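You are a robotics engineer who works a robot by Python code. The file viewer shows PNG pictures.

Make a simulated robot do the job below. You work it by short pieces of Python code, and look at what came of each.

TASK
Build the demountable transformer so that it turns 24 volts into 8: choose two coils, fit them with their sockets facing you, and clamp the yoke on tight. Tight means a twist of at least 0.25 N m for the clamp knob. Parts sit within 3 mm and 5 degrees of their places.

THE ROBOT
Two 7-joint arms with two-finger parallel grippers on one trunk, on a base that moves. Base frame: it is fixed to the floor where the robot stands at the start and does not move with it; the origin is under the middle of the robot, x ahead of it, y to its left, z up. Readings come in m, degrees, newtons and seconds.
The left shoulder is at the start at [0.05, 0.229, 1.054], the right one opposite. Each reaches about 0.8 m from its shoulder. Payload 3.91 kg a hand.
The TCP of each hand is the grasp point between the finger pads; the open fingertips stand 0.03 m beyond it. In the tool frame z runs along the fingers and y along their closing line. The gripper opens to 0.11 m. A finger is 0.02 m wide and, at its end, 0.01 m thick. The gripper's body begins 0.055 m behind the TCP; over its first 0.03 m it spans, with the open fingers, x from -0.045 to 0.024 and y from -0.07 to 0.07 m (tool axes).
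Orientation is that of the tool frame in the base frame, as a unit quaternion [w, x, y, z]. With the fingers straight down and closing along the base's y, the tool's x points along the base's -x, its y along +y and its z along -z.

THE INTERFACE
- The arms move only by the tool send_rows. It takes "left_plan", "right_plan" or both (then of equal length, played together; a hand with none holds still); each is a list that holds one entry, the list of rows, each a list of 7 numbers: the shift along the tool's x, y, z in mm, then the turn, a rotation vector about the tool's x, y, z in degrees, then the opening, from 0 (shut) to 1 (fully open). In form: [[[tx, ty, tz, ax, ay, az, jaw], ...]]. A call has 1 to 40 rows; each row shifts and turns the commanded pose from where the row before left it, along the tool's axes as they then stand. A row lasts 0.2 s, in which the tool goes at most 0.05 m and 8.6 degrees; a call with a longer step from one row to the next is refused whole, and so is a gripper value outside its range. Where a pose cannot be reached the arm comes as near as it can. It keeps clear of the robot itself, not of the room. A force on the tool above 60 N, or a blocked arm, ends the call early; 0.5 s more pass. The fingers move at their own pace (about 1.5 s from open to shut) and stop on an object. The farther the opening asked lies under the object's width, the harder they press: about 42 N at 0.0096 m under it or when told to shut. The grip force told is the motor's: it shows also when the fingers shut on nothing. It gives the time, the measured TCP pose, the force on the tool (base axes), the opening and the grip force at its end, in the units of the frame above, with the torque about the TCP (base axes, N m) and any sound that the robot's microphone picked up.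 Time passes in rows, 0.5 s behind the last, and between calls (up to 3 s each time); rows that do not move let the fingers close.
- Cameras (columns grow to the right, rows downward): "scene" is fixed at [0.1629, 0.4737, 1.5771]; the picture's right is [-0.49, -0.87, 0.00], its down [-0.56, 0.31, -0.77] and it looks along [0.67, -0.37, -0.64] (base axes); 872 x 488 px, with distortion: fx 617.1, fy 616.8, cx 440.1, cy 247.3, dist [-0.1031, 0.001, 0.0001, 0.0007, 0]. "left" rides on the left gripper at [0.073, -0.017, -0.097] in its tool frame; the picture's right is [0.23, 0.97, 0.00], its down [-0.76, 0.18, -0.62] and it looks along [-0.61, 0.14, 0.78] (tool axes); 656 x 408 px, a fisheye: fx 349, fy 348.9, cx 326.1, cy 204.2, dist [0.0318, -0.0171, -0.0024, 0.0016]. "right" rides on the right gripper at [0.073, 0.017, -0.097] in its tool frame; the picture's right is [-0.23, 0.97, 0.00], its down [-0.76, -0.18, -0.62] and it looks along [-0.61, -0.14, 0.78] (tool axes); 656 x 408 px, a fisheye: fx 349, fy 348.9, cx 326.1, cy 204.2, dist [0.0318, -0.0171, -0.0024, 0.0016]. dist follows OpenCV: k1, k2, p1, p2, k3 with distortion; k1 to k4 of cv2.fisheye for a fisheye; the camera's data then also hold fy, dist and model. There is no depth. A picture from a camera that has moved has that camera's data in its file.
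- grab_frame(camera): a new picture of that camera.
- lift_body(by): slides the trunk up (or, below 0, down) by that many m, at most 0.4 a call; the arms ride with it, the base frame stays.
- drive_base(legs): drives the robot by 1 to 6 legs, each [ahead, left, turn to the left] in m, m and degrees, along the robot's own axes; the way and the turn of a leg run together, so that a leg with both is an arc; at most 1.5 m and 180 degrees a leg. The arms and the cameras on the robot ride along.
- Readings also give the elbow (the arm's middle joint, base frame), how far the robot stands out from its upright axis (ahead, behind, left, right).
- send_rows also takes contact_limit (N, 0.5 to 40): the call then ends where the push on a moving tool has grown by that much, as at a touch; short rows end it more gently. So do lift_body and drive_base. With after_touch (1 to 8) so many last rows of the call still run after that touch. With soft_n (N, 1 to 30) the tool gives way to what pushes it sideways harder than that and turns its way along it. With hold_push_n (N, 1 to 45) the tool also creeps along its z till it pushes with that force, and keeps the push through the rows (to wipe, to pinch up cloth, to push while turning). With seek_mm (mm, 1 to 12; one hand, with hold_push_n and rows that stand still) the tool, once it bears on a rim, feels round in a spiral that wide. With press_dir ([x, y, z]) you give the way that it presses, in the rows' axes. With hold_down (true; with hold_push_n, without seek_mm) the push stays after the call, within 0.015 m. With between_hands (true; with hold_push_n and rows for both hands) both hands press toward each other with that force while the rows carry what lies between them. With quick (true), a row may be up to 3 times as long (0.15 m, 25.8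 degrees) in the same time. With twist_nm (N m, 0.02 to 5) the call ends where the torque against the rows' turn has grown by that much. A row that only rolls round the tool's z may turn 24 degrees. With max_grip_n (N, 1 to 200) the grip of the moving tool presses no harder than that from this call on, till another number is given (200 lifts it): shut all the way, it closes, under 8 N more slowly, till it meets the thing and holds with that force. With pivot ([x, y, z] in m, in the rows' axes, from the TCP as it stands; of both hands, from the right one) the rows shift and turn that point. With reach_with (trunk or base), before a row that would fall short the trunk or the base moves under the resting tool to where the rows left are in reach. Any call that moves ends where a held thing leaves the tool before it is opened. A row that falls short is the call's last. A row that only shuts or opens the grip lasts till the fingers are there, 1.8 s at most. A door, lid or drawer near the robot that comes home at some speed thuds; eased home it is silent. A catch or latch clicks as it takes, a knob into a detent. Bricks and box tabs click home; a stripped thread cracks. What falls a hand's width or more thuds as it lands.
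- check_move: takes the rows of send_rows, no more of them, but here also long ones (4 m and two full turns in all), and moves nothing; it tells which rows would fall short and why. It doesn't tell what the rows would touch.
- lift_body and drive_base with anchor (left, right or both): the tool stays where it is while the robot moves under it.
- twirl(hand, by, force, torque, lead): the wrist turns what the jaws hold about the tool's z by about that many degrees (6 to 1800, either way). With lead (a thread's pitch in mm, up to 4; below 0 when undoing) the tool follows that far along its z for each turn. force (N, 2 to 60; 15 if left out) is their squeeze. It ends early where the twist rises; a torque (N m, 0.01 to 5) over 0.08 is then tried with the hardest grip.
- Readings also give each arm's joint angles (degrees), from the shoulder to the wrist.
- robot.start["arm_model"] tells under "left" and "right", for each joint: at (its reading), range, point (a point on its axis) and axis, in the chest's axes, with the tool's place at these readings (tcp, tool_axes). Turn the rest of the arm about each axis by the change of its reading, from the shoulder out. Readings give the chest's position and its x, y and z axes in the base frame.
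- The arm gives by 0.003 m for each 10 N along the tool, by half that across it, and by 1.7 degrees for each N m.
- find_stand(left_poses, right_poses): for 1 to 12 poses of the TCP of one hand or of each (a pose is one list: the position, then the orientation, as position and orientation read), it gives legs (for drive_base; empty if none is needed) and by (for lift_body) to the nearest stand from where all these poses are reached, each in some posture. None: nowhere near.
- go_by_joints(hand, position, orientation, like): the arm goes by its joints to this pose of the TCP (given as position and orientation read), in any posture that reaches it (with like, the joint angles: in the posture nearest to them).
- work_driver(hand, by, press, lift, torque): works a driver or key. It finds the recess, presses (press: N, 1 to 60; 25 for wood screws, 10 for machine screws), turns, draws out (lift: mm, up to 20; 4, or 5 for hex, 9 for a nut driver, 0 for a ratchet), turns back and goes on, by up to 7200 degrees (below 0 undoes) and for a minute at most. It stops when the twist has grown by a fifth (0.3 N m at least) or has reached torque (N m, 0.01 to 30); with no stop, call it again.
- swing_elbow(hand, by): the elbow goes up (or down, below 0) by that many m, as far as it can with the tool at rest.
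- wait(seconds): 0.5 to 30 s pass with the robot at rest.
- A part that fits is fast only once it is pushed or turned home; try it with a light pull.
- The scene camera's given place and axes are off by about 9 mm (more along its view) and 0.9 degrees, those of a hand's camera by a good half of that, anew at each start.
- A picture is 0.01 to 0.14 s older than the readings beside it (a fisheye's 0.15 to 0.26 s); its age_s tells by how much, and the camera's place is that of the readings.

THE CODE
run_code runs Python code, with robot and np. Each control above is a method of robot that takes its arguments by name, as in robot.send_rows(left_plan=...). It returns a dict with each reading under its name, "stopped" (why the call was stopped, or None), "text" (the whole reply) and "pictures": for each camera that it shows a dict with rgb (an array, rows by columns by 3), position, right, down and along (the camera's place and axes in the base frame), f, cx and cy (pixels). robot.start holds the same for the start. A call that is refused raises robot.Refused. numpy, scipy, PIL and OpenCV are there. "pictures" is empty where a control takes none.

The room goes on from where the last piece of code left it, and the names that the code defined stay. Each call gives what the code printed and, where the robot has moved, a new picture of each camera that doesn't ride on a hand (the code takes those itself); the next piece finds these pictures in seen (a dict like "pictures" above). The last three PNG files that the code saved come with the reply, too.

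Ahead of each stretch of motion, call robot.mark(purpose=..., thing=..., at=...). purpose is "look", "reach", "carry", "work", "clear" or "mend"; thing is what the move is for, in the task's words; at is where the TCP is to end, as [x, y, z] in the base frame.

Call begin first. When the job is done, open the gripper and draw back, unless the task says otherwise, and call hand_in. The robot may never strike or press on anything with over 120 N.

Request:
begin()

```text
The code runs in /workdir/runs/start0.
time: 0.0
left_position: [0.3959, 0.1299, 1.0513]
left_orientation: [0.0, -0.001, 1.0, 0.0]
left_contact_force: [0.3, -0.2, 0.5]
left_ft_torque: [0.02, -0.03, -0.02]
left_gripper_width: 0.1102
left_grasp_force: 0.0
left_joint angles: [100.1, 34.0, -66.9, 104.4, 106.7, -115.2, 76.0]
left_elbow: [0.3135, 0.3875, 1.1112]
right_position: [0.3679, -0.1954, 1.0306]
right_orientation: [0.001, -0.001, 1.0, 0.0]
right_contact_force: [-0.4, 0.2, 0.4]
right_ft_torque: [-0.02, -0.03, 0.02]
right_gripper_width: 0.1102
right_grasp_force: 0.0
right_joint angles: [96.4, 47.9, -64.2, 115.4, -71.7, 115.2, -107.4]
right_elbow: [0.2693, -0.4474, 1.0869]
trunk travel left (down, up): [-0.274, 0.229]
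robot x, y, heading: [0.0008, 0.0004, -0.1]
stands out: [0.441, 0.295, 0.455, 0.515]
chest position: [0.0003, 0.0011, 1.0535]
chest axes: [[1.0, 0.0, 0.0], [0.0, 1.0, 0.0], [0.0, 0.0, 1.0]]
at 0 s; pictures: scene
```

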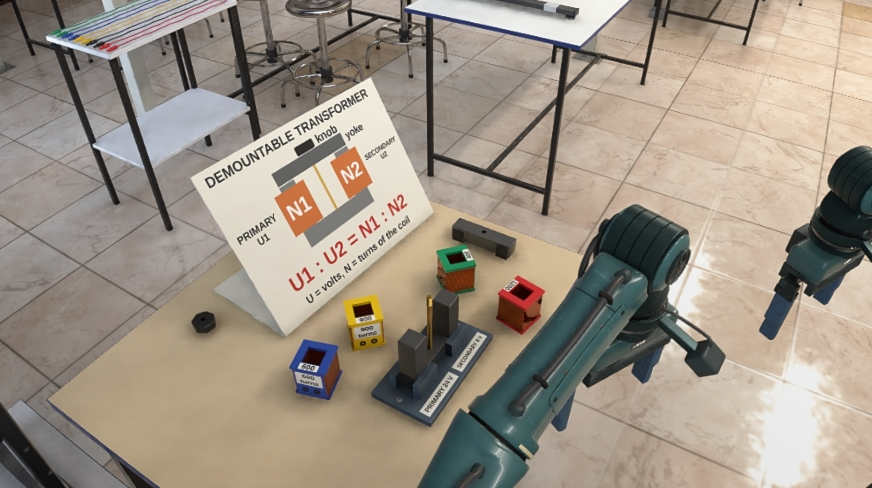

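```python
import cv2, json
from PIL import Image
print(robot.start.keys())
print(robot.start['arm_model'])
P={}
for c in ['scene','left','right']:
    r=robot.grab_frame(camera=c)
    p=r['pictures'][c]; P[c]=p
    print(c,{k:v for k,v in p.items() if k!='rgb'})
def save(a,name,s=1,box=None):
    im=Image.fromarray(np.asarray(a,dtype=np.uint8))
    if box: im=im.crop(box)
    if s!=1: im=im.resize((int(im.width*s),int(im.height*s)),Image.LANCZOS)
    im.save(name)
save(P['scene']['rgb'],'s.png',4,(270,200,570,440))
save(P['left']['rgb'],'l.png',2)
save(P['right']['rgb'],'r.png',2)
```

```text
dict_keys(['stopped', 'text', 'time', 'left_position', 'left_orientation', 'left_contact_force', 'left_ft_torque', 'left_gripper_width', 'left_grasp_force', 'left_joint angles', 'left_elbow', 'right_position', 'right_orientation', 'right_contact_force', 'right_ft_torque', 'right_gripper_width', 'right_grasp_force', 'right_joint angles', 'right_elbow', 'trunk travel left (down, up)', 'robot x, y, heading', 'stands out', 'chest position', 'chest axes', 'pictures', 'arm_model'])
{'left': {'at': [100.14, 34.0, -66.91, 104.44, 106.74, -115.17, 76.03], 'range': [[-66.0, 170.0], [-23.0, 147.0], [-147.0, 147.0], [2.0, 144.0], [-164.0, 164.0], [-115.0, 115.0], [-172.0, 172.0]], 'point': [[0.05, 0.1646, 0.0], [0.05, 0.229, 0.0], [0.1259, 0.281, 0.0136], [0.3117, 0.3871, 0.0548], [0.3508, 0.3098, 0.1008], [0.3957, 0.1307, 0.1875], [0.3957, 0.1307, 0.1325]], 'axis': [[0.0, -1.0, 0.0], [-0.1761, 0.0, 0.9844], [-0.8161, -0.5592, -0.146], [0.3779, -0.3251, -0.8669], [-0.2199, 0.878, -0.4252], [-0.9701, -0.2428, 0.0004], [0.0004, 0.0, 1.0]], 'slides': [False, False, False, False, False, False, False], 'tcp': [0.3956, 0.1307, -0.0025], 'tool_axes': [[-1.0, -0.0015, 0.0004], [-0.0015, 1.0, 0.0], [-0.0004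, 0.0, -1.0]]}, 'right': {'at': [96.36, 47.86, -64.25, 115.38, -71.71, 115.16, -107.38], 'range': [[-66.0, 170.0], [-23.0, 147.0], [-147.0, 147.0], [2.0, 144.0], [-164.0, 164.0], [-115.0, 115.0], [-172.0, 172.0]], 'point': [[0.05, -0.1646, 0.0], [0.05, -0.229, 0.0], [0.112, -0.298, 0.0069], [0.269, -0.4468, 0.0332], [0.3123, -0.3721, 0.0797], [0.3675, -0.1959, 0.1664], [0.3675, -0.1959, 0.1114]], 'axis': [[0.0, -1.0, 0.0], [0.1108, 0.0, -0.9938], [0.6668, -0.7416, 0.0743], [-0.42, -0.2915, 0.8594], [0.2705, 0.8638, 0.4251], [-0.9543, 0.2988, 0.0001], [-0.0001, -0.0001, -1.0]], 'slides': [False, False, False, False, False, False, False], 'tcp': [0.3675, -0.1959, -0.0236], 'tool_axes': [[-1.0, 0.0001, 0.0001], [0.0001, 1.0, -0.0001], [-0.0001, -0.0001, -1.0]]}}
scene {'position': array([0.1629, 0.4737, 1.5771]), 'right': array([-0.4887, -0.8725,  0.    ]), 'down': array([-0.5619,  0.3147, -0.765 ]), 'along': array([ 0.6674, -0.3738, -0.6441]), 'f': 617.1, 'cx': 440.1, 'cy': 247.3, 'fy': 616.8, 'dist': array([-1.031e-01,  1.000e-03,  1.000e-04,  7.000e-04,  0.000e+00]), 'model': 'radial', 'age_s': 0.048}
left {'position': array([0.3228, 0.114 , 1.1486]), 'right': array([-2.296e-01,  9.733e-01, -3.000e-04]), 'down': array([0.7605, 0.1796, 0.624 ]), 'along': array([ 0.6074,  0.1431, -0.7815]), 'f': 349.0, 'cx': 326.1, 'cy': 204.2, 'fy': 348.9, 'dist': array([ 0.0318, -0.0171, -0.0024,  0.0016]), 'model': 'fisheye', 'age_s': 0.203}
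right {'position': array([ 0.2956, -0.1791,  1.1277]), 'right': array([ 2.272e-01,  9.738e-01, -9.000e-04]), 'down': array([ 0.7614, -0.177 ,  0.6236]), 'along': array([ 0.6072, -0.1423, -0.7817]), 'f': 349.0, 'cx': 326.1, 'cy': 204.2, 'fy': 348.9, 'dist': array([ 0.0318, -0.0171, -0.0024,  0.0016]), 'model': 'fisheye', 'age_s': 0.235}
at 0 s; pictures: s.png, l.png, r.png
```

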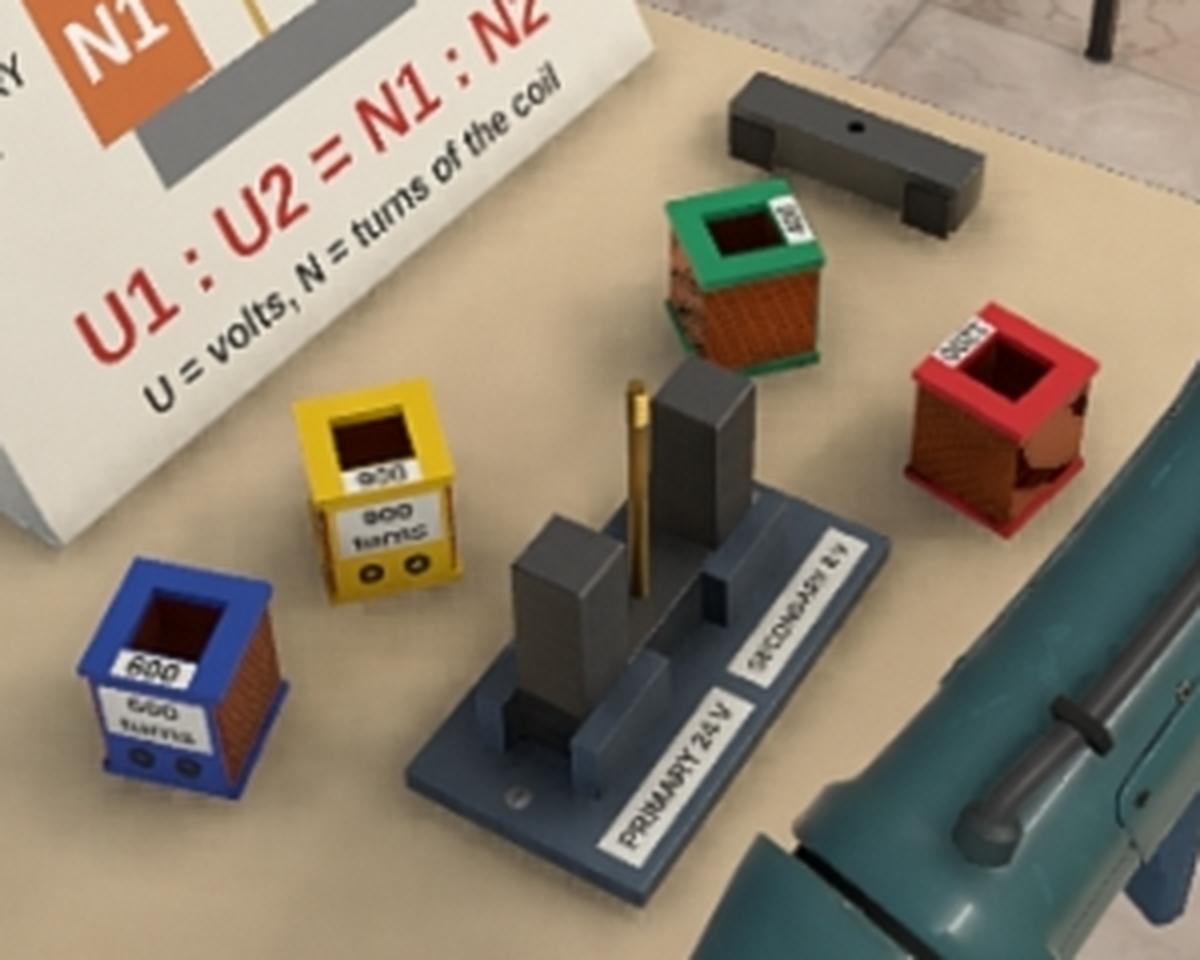

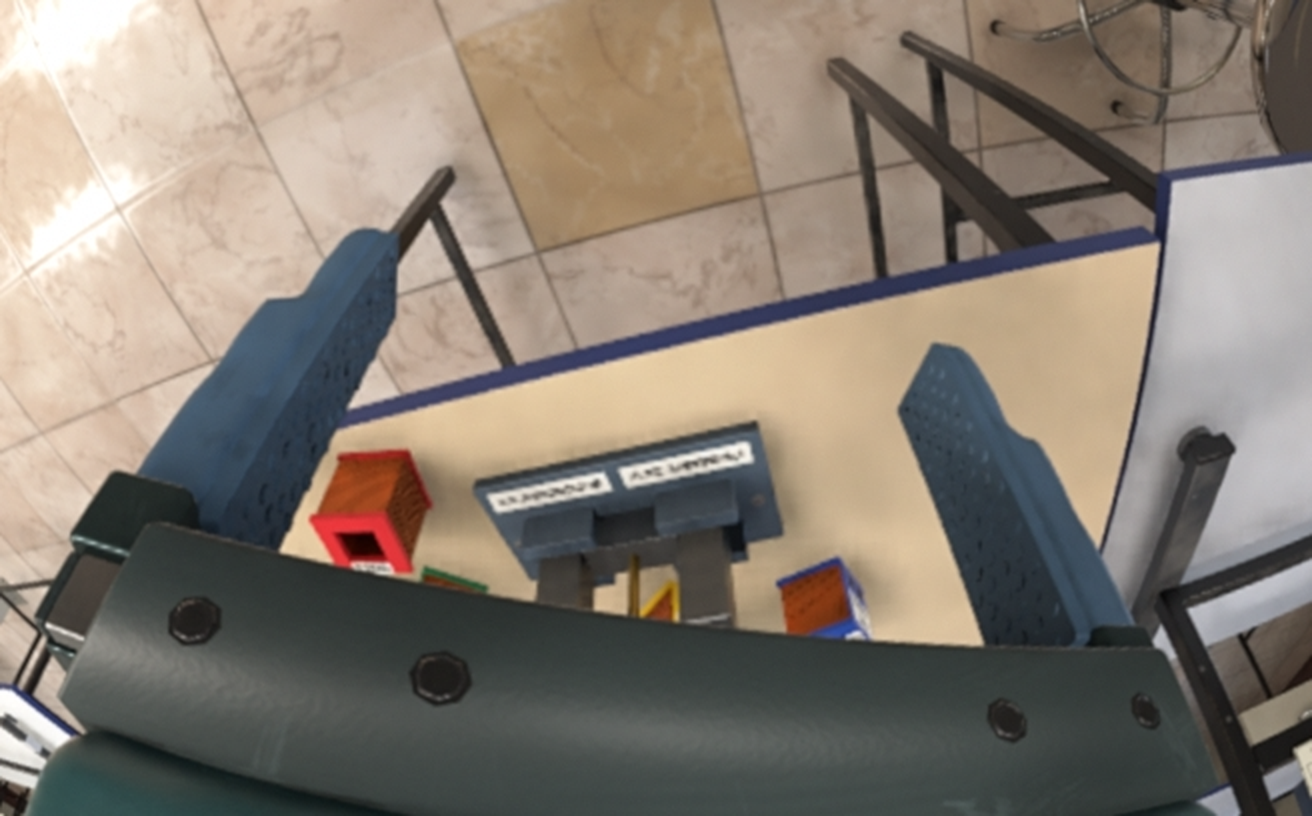

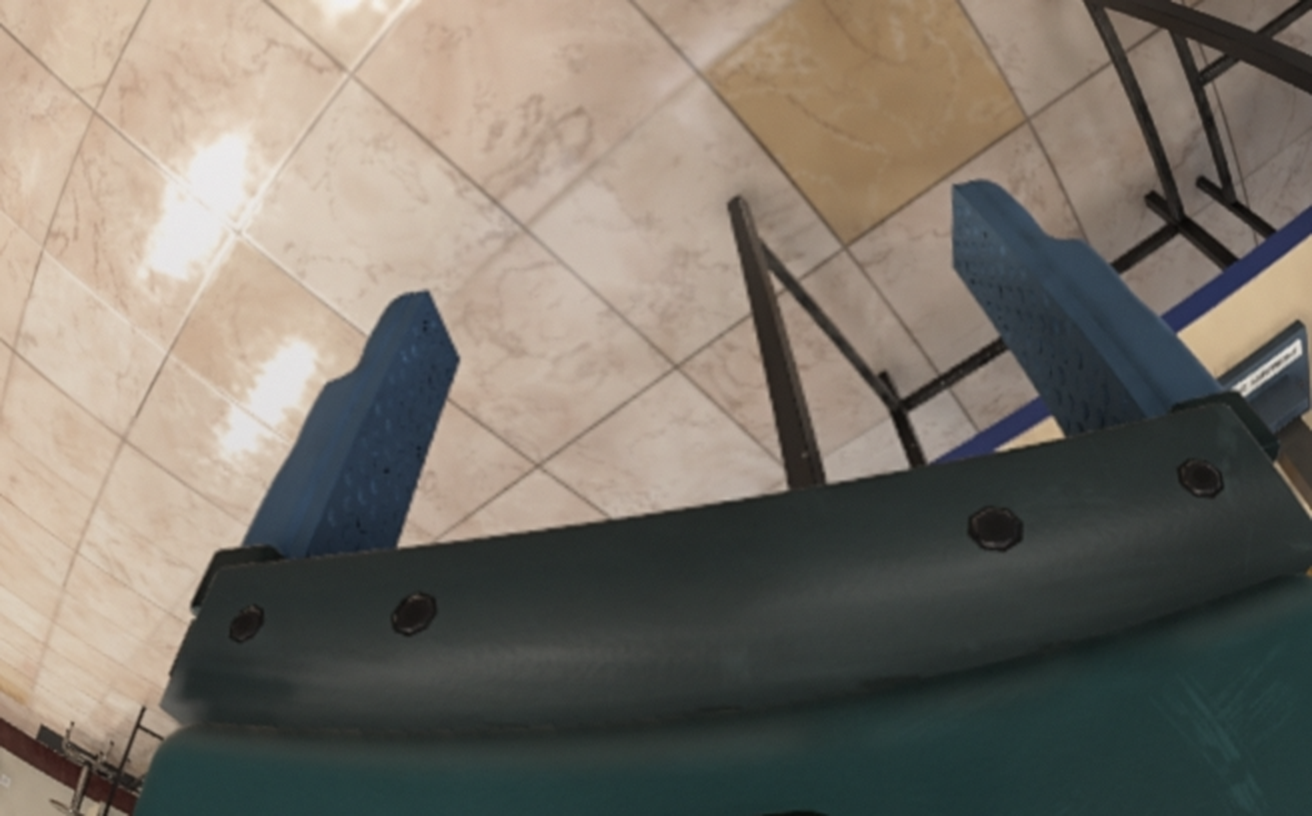

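```python
from scipy.spatial.transform import Rotation as Rot
def grab(c,n=1):
    ps=[robot.grab_frame(camera=c)['pictures'][c] for i in range(n)]
    p=dict(ps[-1]); p['rgb']=np.mean([q['rgb'].astype(float) for q in ps],0).round().astype(np.uint8)
    return p
def KM(p): return np.array([[p['f'],0,p['cx']],[0,p['fy'],p['cy']],[0,0,1]])
def RM(p): return np.array([p['right'],p['down'],p['along']]).T
def ray(p,uv):
    uv=np.array(uv,float).reshape(-1,1,2)
    if p['model']=='fisheye': n=cv2.fisheye.undistortPoints(uv,KM(p),np.array(p['dist'],float))
    else: n=cv2.undistortPointsIter(uv,KM(p),np.array(p['dist'],float),None,None,(3,50,1e-9))
    n=n.reshape(-1,2); d=np.c_[n,np.ones(len(n))]@RM(p).T
    return (d/np.linalg.norm(d,axis=1)[:,None]).squeeze()
def proj(p,X):
    X=np.array(X,float).reshape(-1,3); Xc=(X-p['position'])@RM(p)
    if p['model']=='fisheye':
        r=np.hypot(Xc[:,0],Xc[:,1]); th=np.arctan2(r,Xc[:,2]); k=p['dist']
        td=th*(1+k[0]*th**2+k[1]*th**4+k[2]*th**6+k[3]*th**8)
        s=td/np.maximum(r,1e-12)
        uv=np.c_[p['f']*Xc[:,0]*s+p['cx'],p['fy']*Xc[:,1]*s+p['cy']]
    else: uv=cv2.projectPoints(Xc,np.zeros(3),np.zeros(3),KM(p),np.array(p['dist'],float))[0].reshape(-1,2)
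    return uv.squeeze()
def onz(p,uv,z):
    d=ray(p,uv); d=d.reshape(-1,3); t=(z-p['position'][2])/d[:,2]
    return (p['position']+d*t[:,None]).squeeze()
def tri(obs):
    A=np.zeros((3,3));b=np.zeros(3)
    for p,uv in obs:
        d=ray(p,uv);M=np.eye(3)-np.outer(d,d);A+=M;b+=M@p['position']
    X=np.linalg.solve(A,b)
    return X,[np.round(proj(p,X)-uv,1) for p,uv in obs]
np.set_printoptions(precision=4,suppress=True,linewidth=150)
S0=grab('scene',8); L0=grab('left',6); R0=grab('right',3)
def crop(p,box,s): 
    return Image.fromarray(p['rgb']).crop(box).resize((int((box[2]-box[0])*s),int((box[3]-box[1])*s)),Image.BICUBIC)
crop(S0,(425,205,555,345),9).save('a.png')
crop(S0,(360,280,505,435),8).save('b.png')
crop(L0,(140,195,450,330),5).save('c.png')
```

```text
at 0 s; pictures: a.png, b.png, c.png
```

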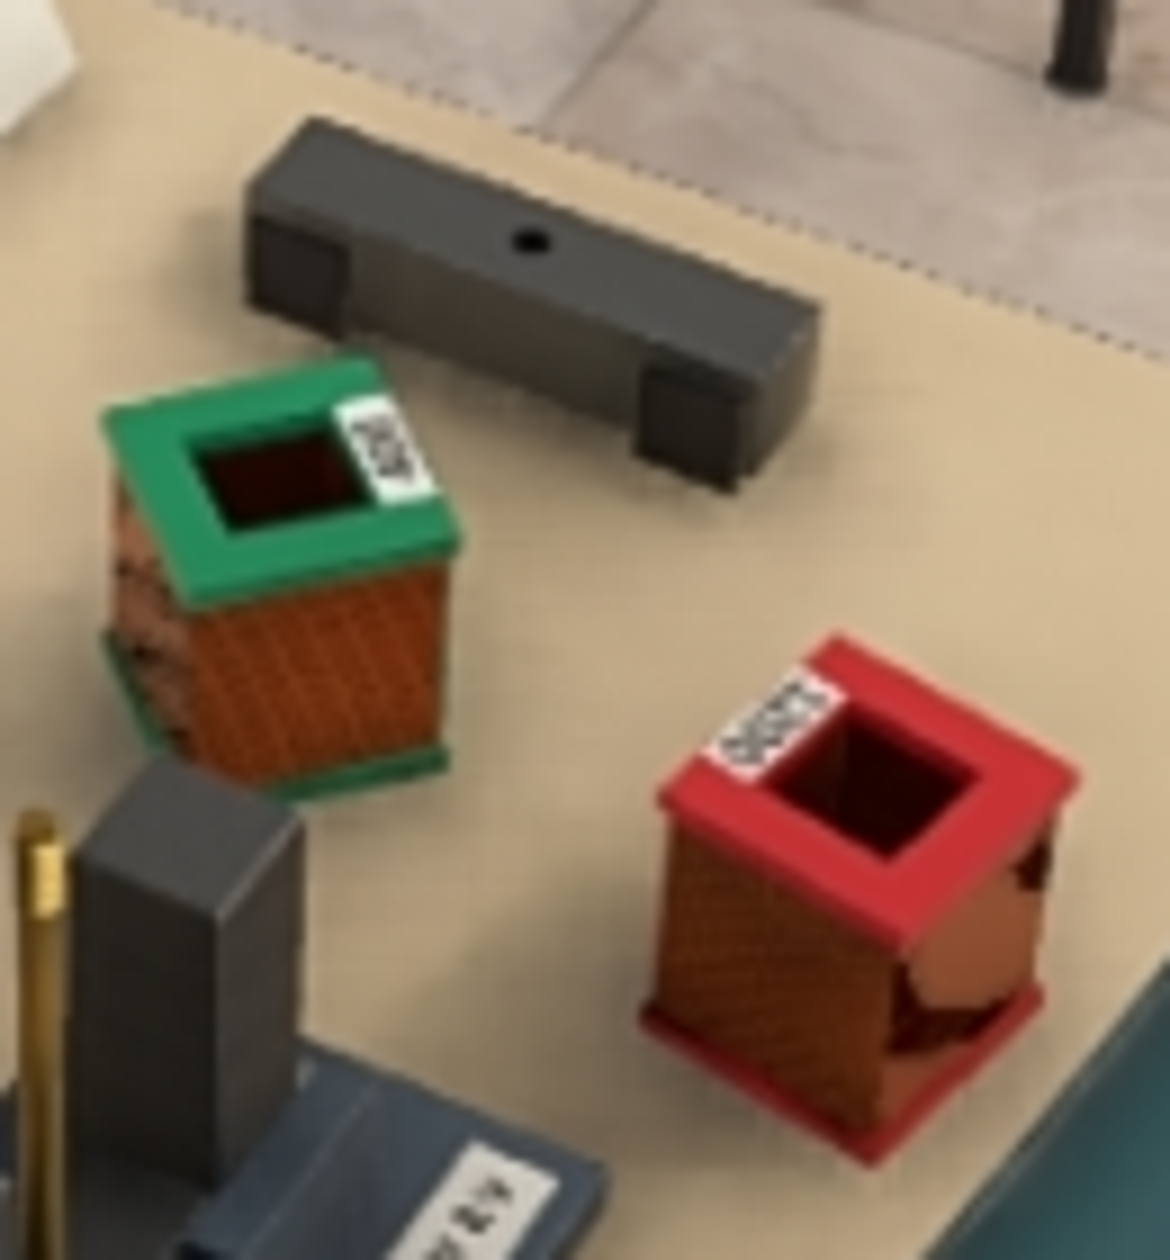

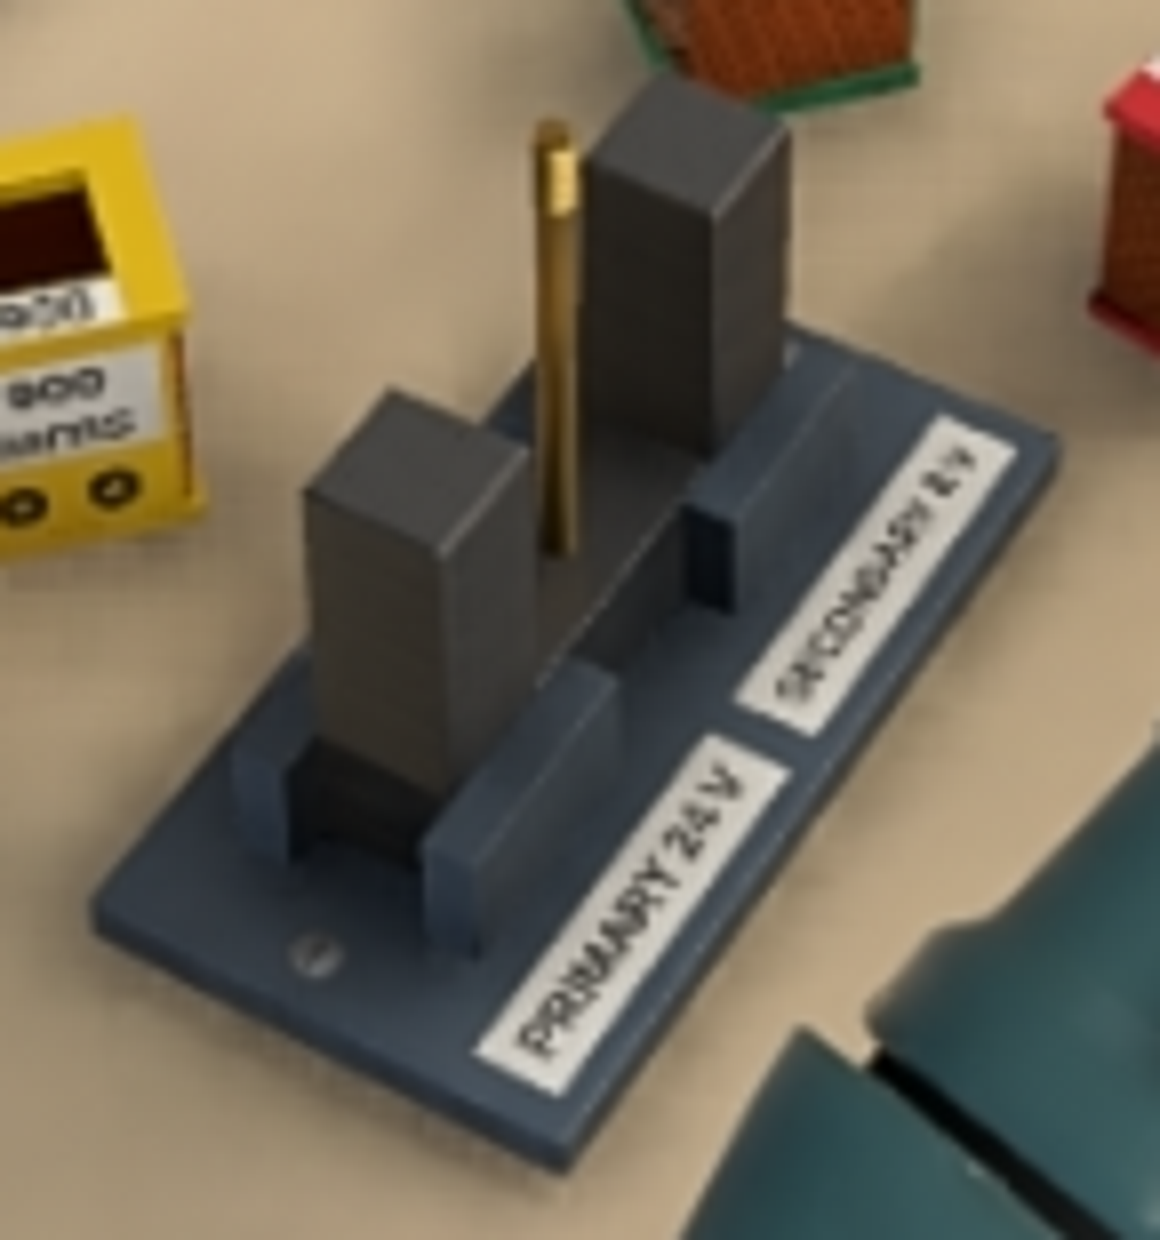

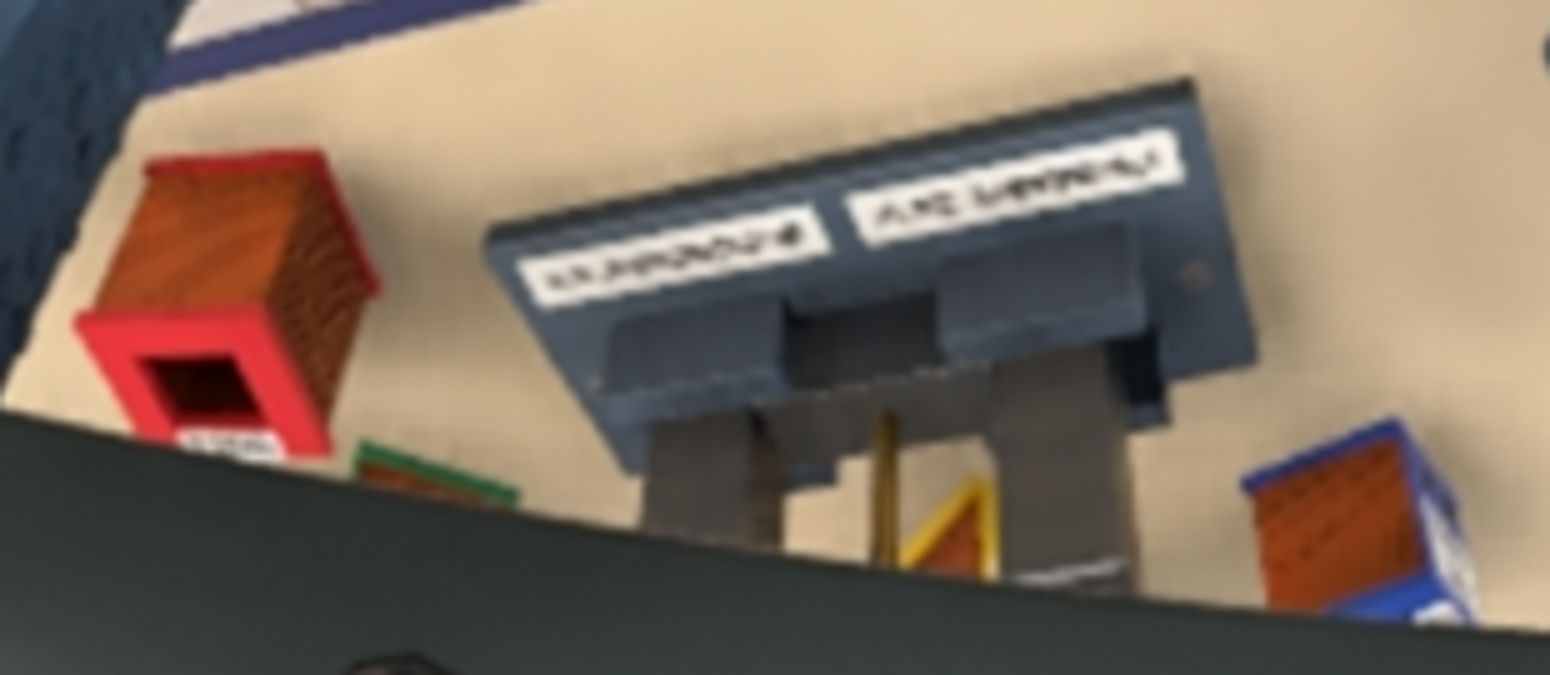

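```python
def U(box,s): return lambda x,y: np.array([box[0]+x/s-0.5,box[1]+y/s-0.5])
a=U((425,205),9); b=U((360,280),8); c=U((140,195),5)
pairs={'plate near-left top':(b(565,1150),c(1193,98)),'plate near-right top':(b(1058,440),c(483,246)),'plate far-left top':(b(93,905),c(1259,358)),
'screw':(b(316,955),c(1194,274)),'lab1':(b(558,1097),c(1173,128)),'lab2':(b(473,1052),c(1184,179)),'lab3':(b(793,770),c(845,197)),'lab4':(b(1018,447),c(517,261)),
'red top NL':(a(903,932),c(265,311)),'red top NR':(a(1080,772),c(76,320)),'red top FL':(a(657,793),c(331,455)),'red bot NL':(a(872,1168),c(322,150)),'red bot NR':(a(1044,1003),c(148,160)),
'leg top NL':(b(442,550),c(1122,565)),'leg top NR':(b(530,450),c(1012,583))}
for k,(u,v) in pairs.items(): print(k,*tri([(S0,u),(L0,v)]))
```

```text
plate near-left top [0.5994 0.2422 0.8158] [array([ 2., 10.]), array([-4.4, 10.1])]
plate near-right top [0.7268 0.0594 0.7839] [array([-0.9,  6.9]), array([-4.7,  5.9])]
plate far-left top [0.6912 0.2944 0.8148] [array([0.6, 9.2]), array([-4.2,  7.9])]
screw [0.6603 0.263  0.8156] [array([0.9, 9.2]), array([-4.3,  8.4])]
lab1 [0.6082 0.2391 0.8186] [array([ 1.8, 10. ]), array([-4.5, 10. ])]
lab2 [0.6251 0.2479 0.8176] [array([1.5, 9.8]), array([-4.5,  9.5])]
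lab3 [0.6601 0.1618 0.8076] [array([0.4, 8.8]), array([-4.8,  8.3])]
lab4 [0.7248 0.071  0.7897] [array([-0.9,  7.1]), array([-4.8,  6.1])]
red top NL [0.7205 0.0021 0.8282] [array([-1.8,  5.6]), array([-4.8,  4.5])]
red top NR [ 0.7508 -0.0626  0.818 ] [array([-1.7,  3.4]), array([-3.3,  2.3])]
red top FL [0.7698 0.0247 0.8363] [array([-1.6,  4.2]), array([-3.6,  3.2])]
red bot NL [0.7177 0.0027 0.7635] [array([-1. ,  6.3]), array([-4.5,  5.2])]
red bot NR [ 0.7507 -0.0634  0.748 ] [array([-1.5,  4.9]), array([-4. ,  3.6])]
leg top NL [0.663  0.2347 0.914 ] [array([-0.6,  8.2]), array([-5.2,  7.7])]
leg top NR [0.6767 0.2106 0.9134] [array([-0.9,  8. ]), array([-5.3,  7.4])]
at 0 s; pictures: none, as the robot has not moved
```

```python
def bev(p,z,xr,yr,res):
    xs=np.arange(xr[1],xr[0],-res); ys=np.arange(yr[1],yr[0],-res)
    X,Y=np.meshgrid(xs,ys,indexing='ij'); W=np.c_[X.ravel(),Y.ravel(),np.full(X.size,z)]
    Xc=(W-p['position'])@RM(p)
    if p['model']=='fisheye': uv=proj(p,W); ok=Xc[:,2]>0.2*np.linalg.norm(Xc,axis=1)
    else:
        x=Xc[:,0]/Xc[:,2];y=Xc[:,1]/Xc[:,2];r2=x*x+y*y;k1,k2,p1,p2,k3=p['dist'];f=1+k1*r2+k2*r2*r2
        uv=np.c_[p['f']*(x*f+2*p1*x*y+p2*(r2+2*x*x))+p['cx'],p['fy']*(y*f+p1*(r2+2*y*y)+2*p2*x*y)+p['cy']]; ok=(Xc[:,2]>0)&(r2<1.5)
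    uv[~ok]=-10
    return cv2.remap(p['rgb'],uv[:,0].reshape(X.shape).astype(np.float32),uv[:,1].reshape(X.shape).astype(np.float32),cv2.INTER_CUBIC)
def grid(im,xr,yr,res,step):
    im=im.copy()
    for x in np.arange(np.ceil(xr[0]/step)*step,xr[1],step):
        r=int(round((xr[1]-x)/res)); cv2.line(im,(0,r),(12,r),(0,255,255),1); cv2.putText(im,'%.2f'%x,(14,r+4),0,0.4,(0,255,255))
        for y in np.arange(np.ceil(yr[0]/step)*step,yr[1],step):
            cc=int(round((yr[1]-y)/res)); cv2.circle(im,(cc,r),1,(0,255,255),-1)
    for y in np.arange(np.ceil(yr[0]/step)*step,yr[1],step):
        cc=int(round((yr[1]-y)/res)); cv2.putText(im,'%.2f'%y,(cc-14,12),0,0.4,(0,255,255))
    return im
xr=(0,2.2);yr=(-1.4,1.2)
ims=[grid(bev(p,0,xr,yr,0.0025),xr,yr,0.0025,0.2) for p in (S0,L0,R0)]
for i,n in enumerate('abc'): save(ims[i],n+'.png')
```

```text
at 0 s; pictures: a.png, b.png, c.png
```

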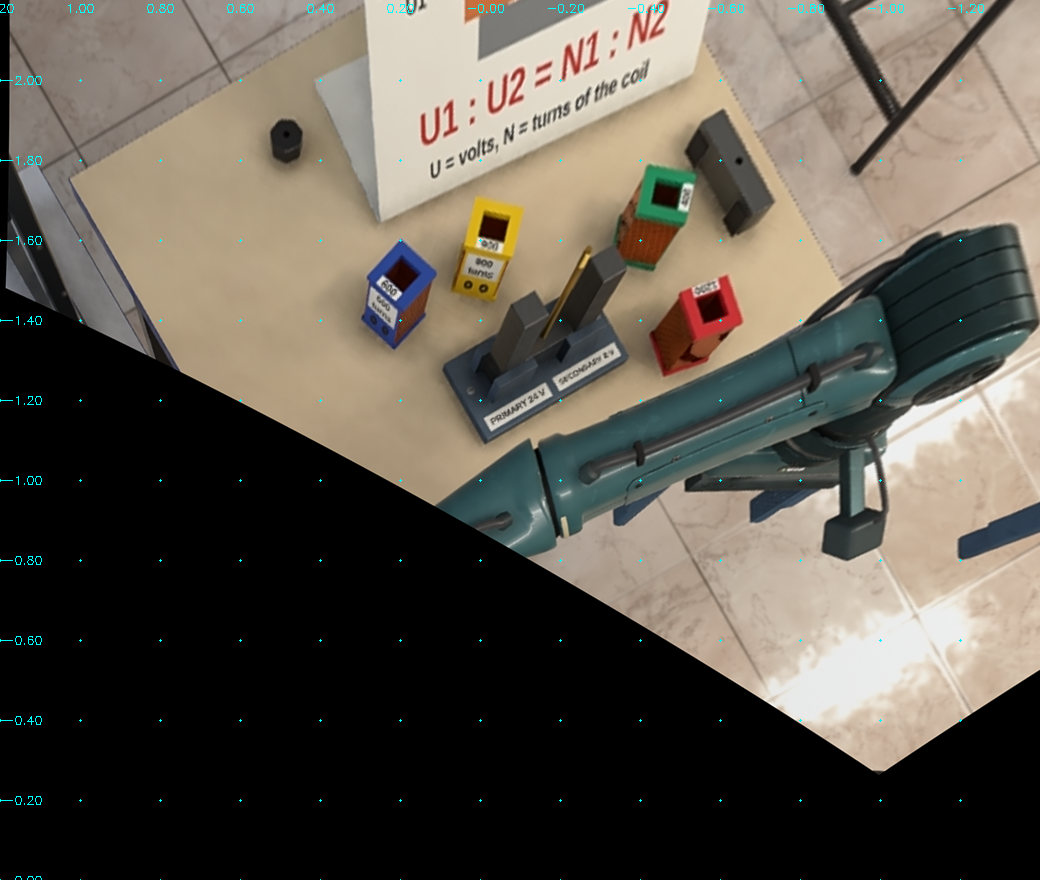

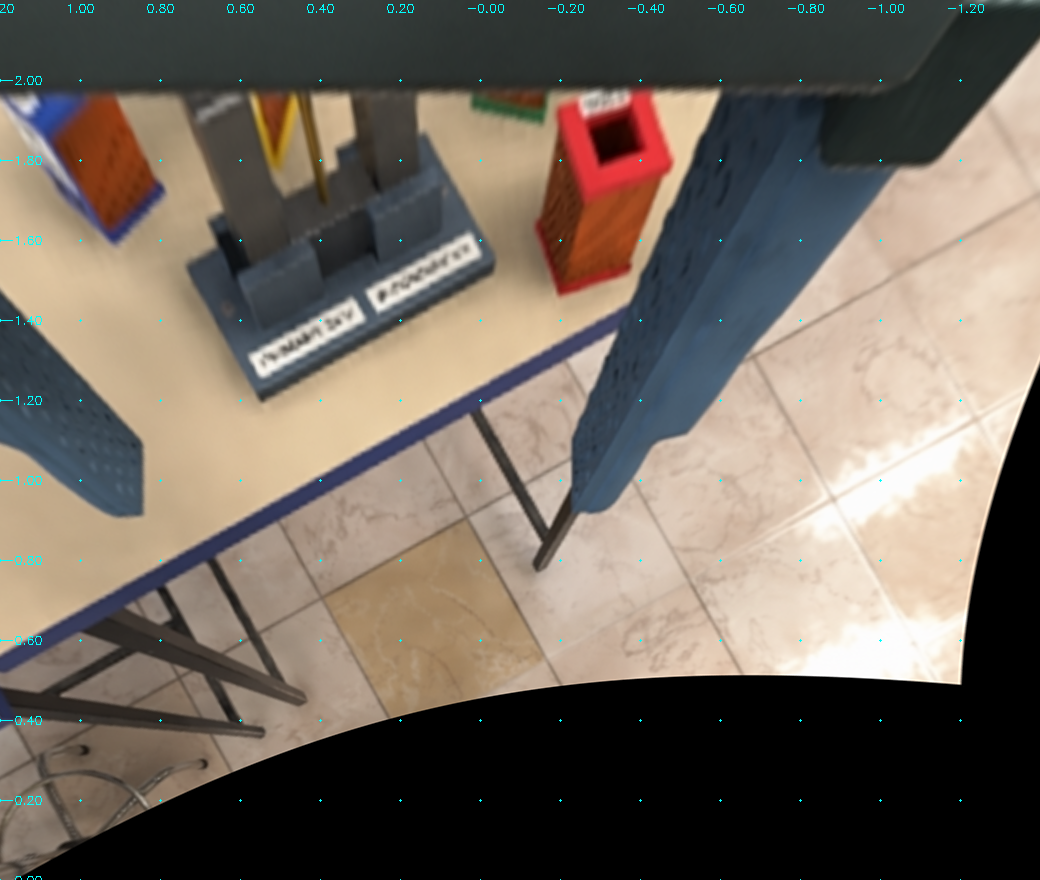

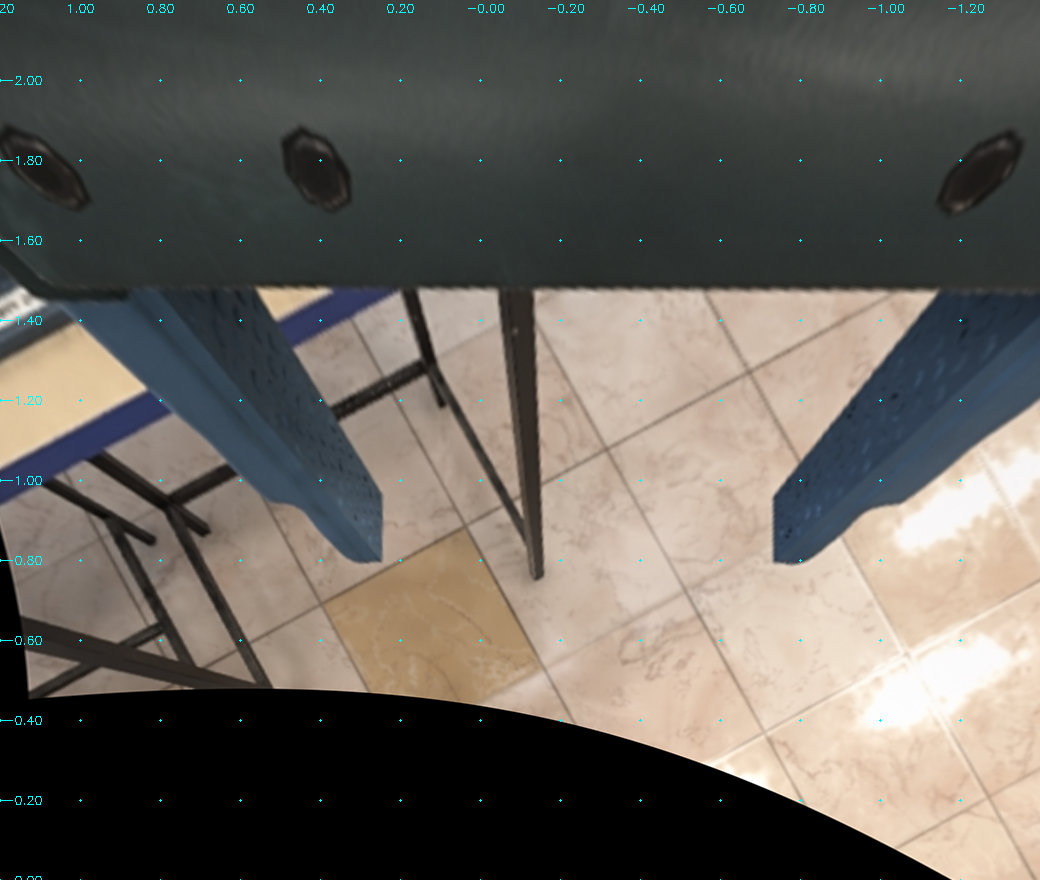

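```python
xr=(0.2,4.6);yr=(-3.4,1.6)
save(grid(bev(S0,0,xr,yr,0.004),xr,yr,0.004,0.4),'a.png')
def quatR(q): return Rot.from_quat([q[1],q[2],q[3],q[0]]).as_matrix()
st=robot.start
from PIL import ImageDraw
def cropmark(p,box,s,pts=None,segs=None,col=(255,0,255)):
    im=crop(p,box,s); d=ImageDraw.Draw(im)
    f=lambda X:[( (u+0.5-box[0])*s,(v+0.5-box[1])*s) for u,v in proj(p,X).reshape(-1,2)]
    if pts is not None:
        for x,y in f(pts): d.ellipse([x-2,y-2,x+2,y+2],fill=col)
    if segs is not None:
        for A,B in segs: d.line(f(np.linspace(A,B,8)),fill=col,width=1)
    return im
tips=np.array([[x,y,0.03] for x in(-.01,.01) for y in(-.055,.055,-.065,.065)])
TL=st['left_position']+tips@quatR(st['left_orientation']).T; TR=st['right_position']+tips@quatR(st['right_orientation']).T
cropmark(S0,(535,260,865,445),5,np.r_[TL,TR]).save('b.png')
i1=cropmark(L0,(150,80,530,230),4,TL);i2=cropmark(R0,(150,80,530,230),4,TR)
im=Image.new('RGB',(i1.width,i1.height*2));im.paste(i1,(0,0));im.paste(i2,(0,i1.height));im.save('c.png')
```

```text
at 0 s; pictures: a.png, b.png, c.png
```

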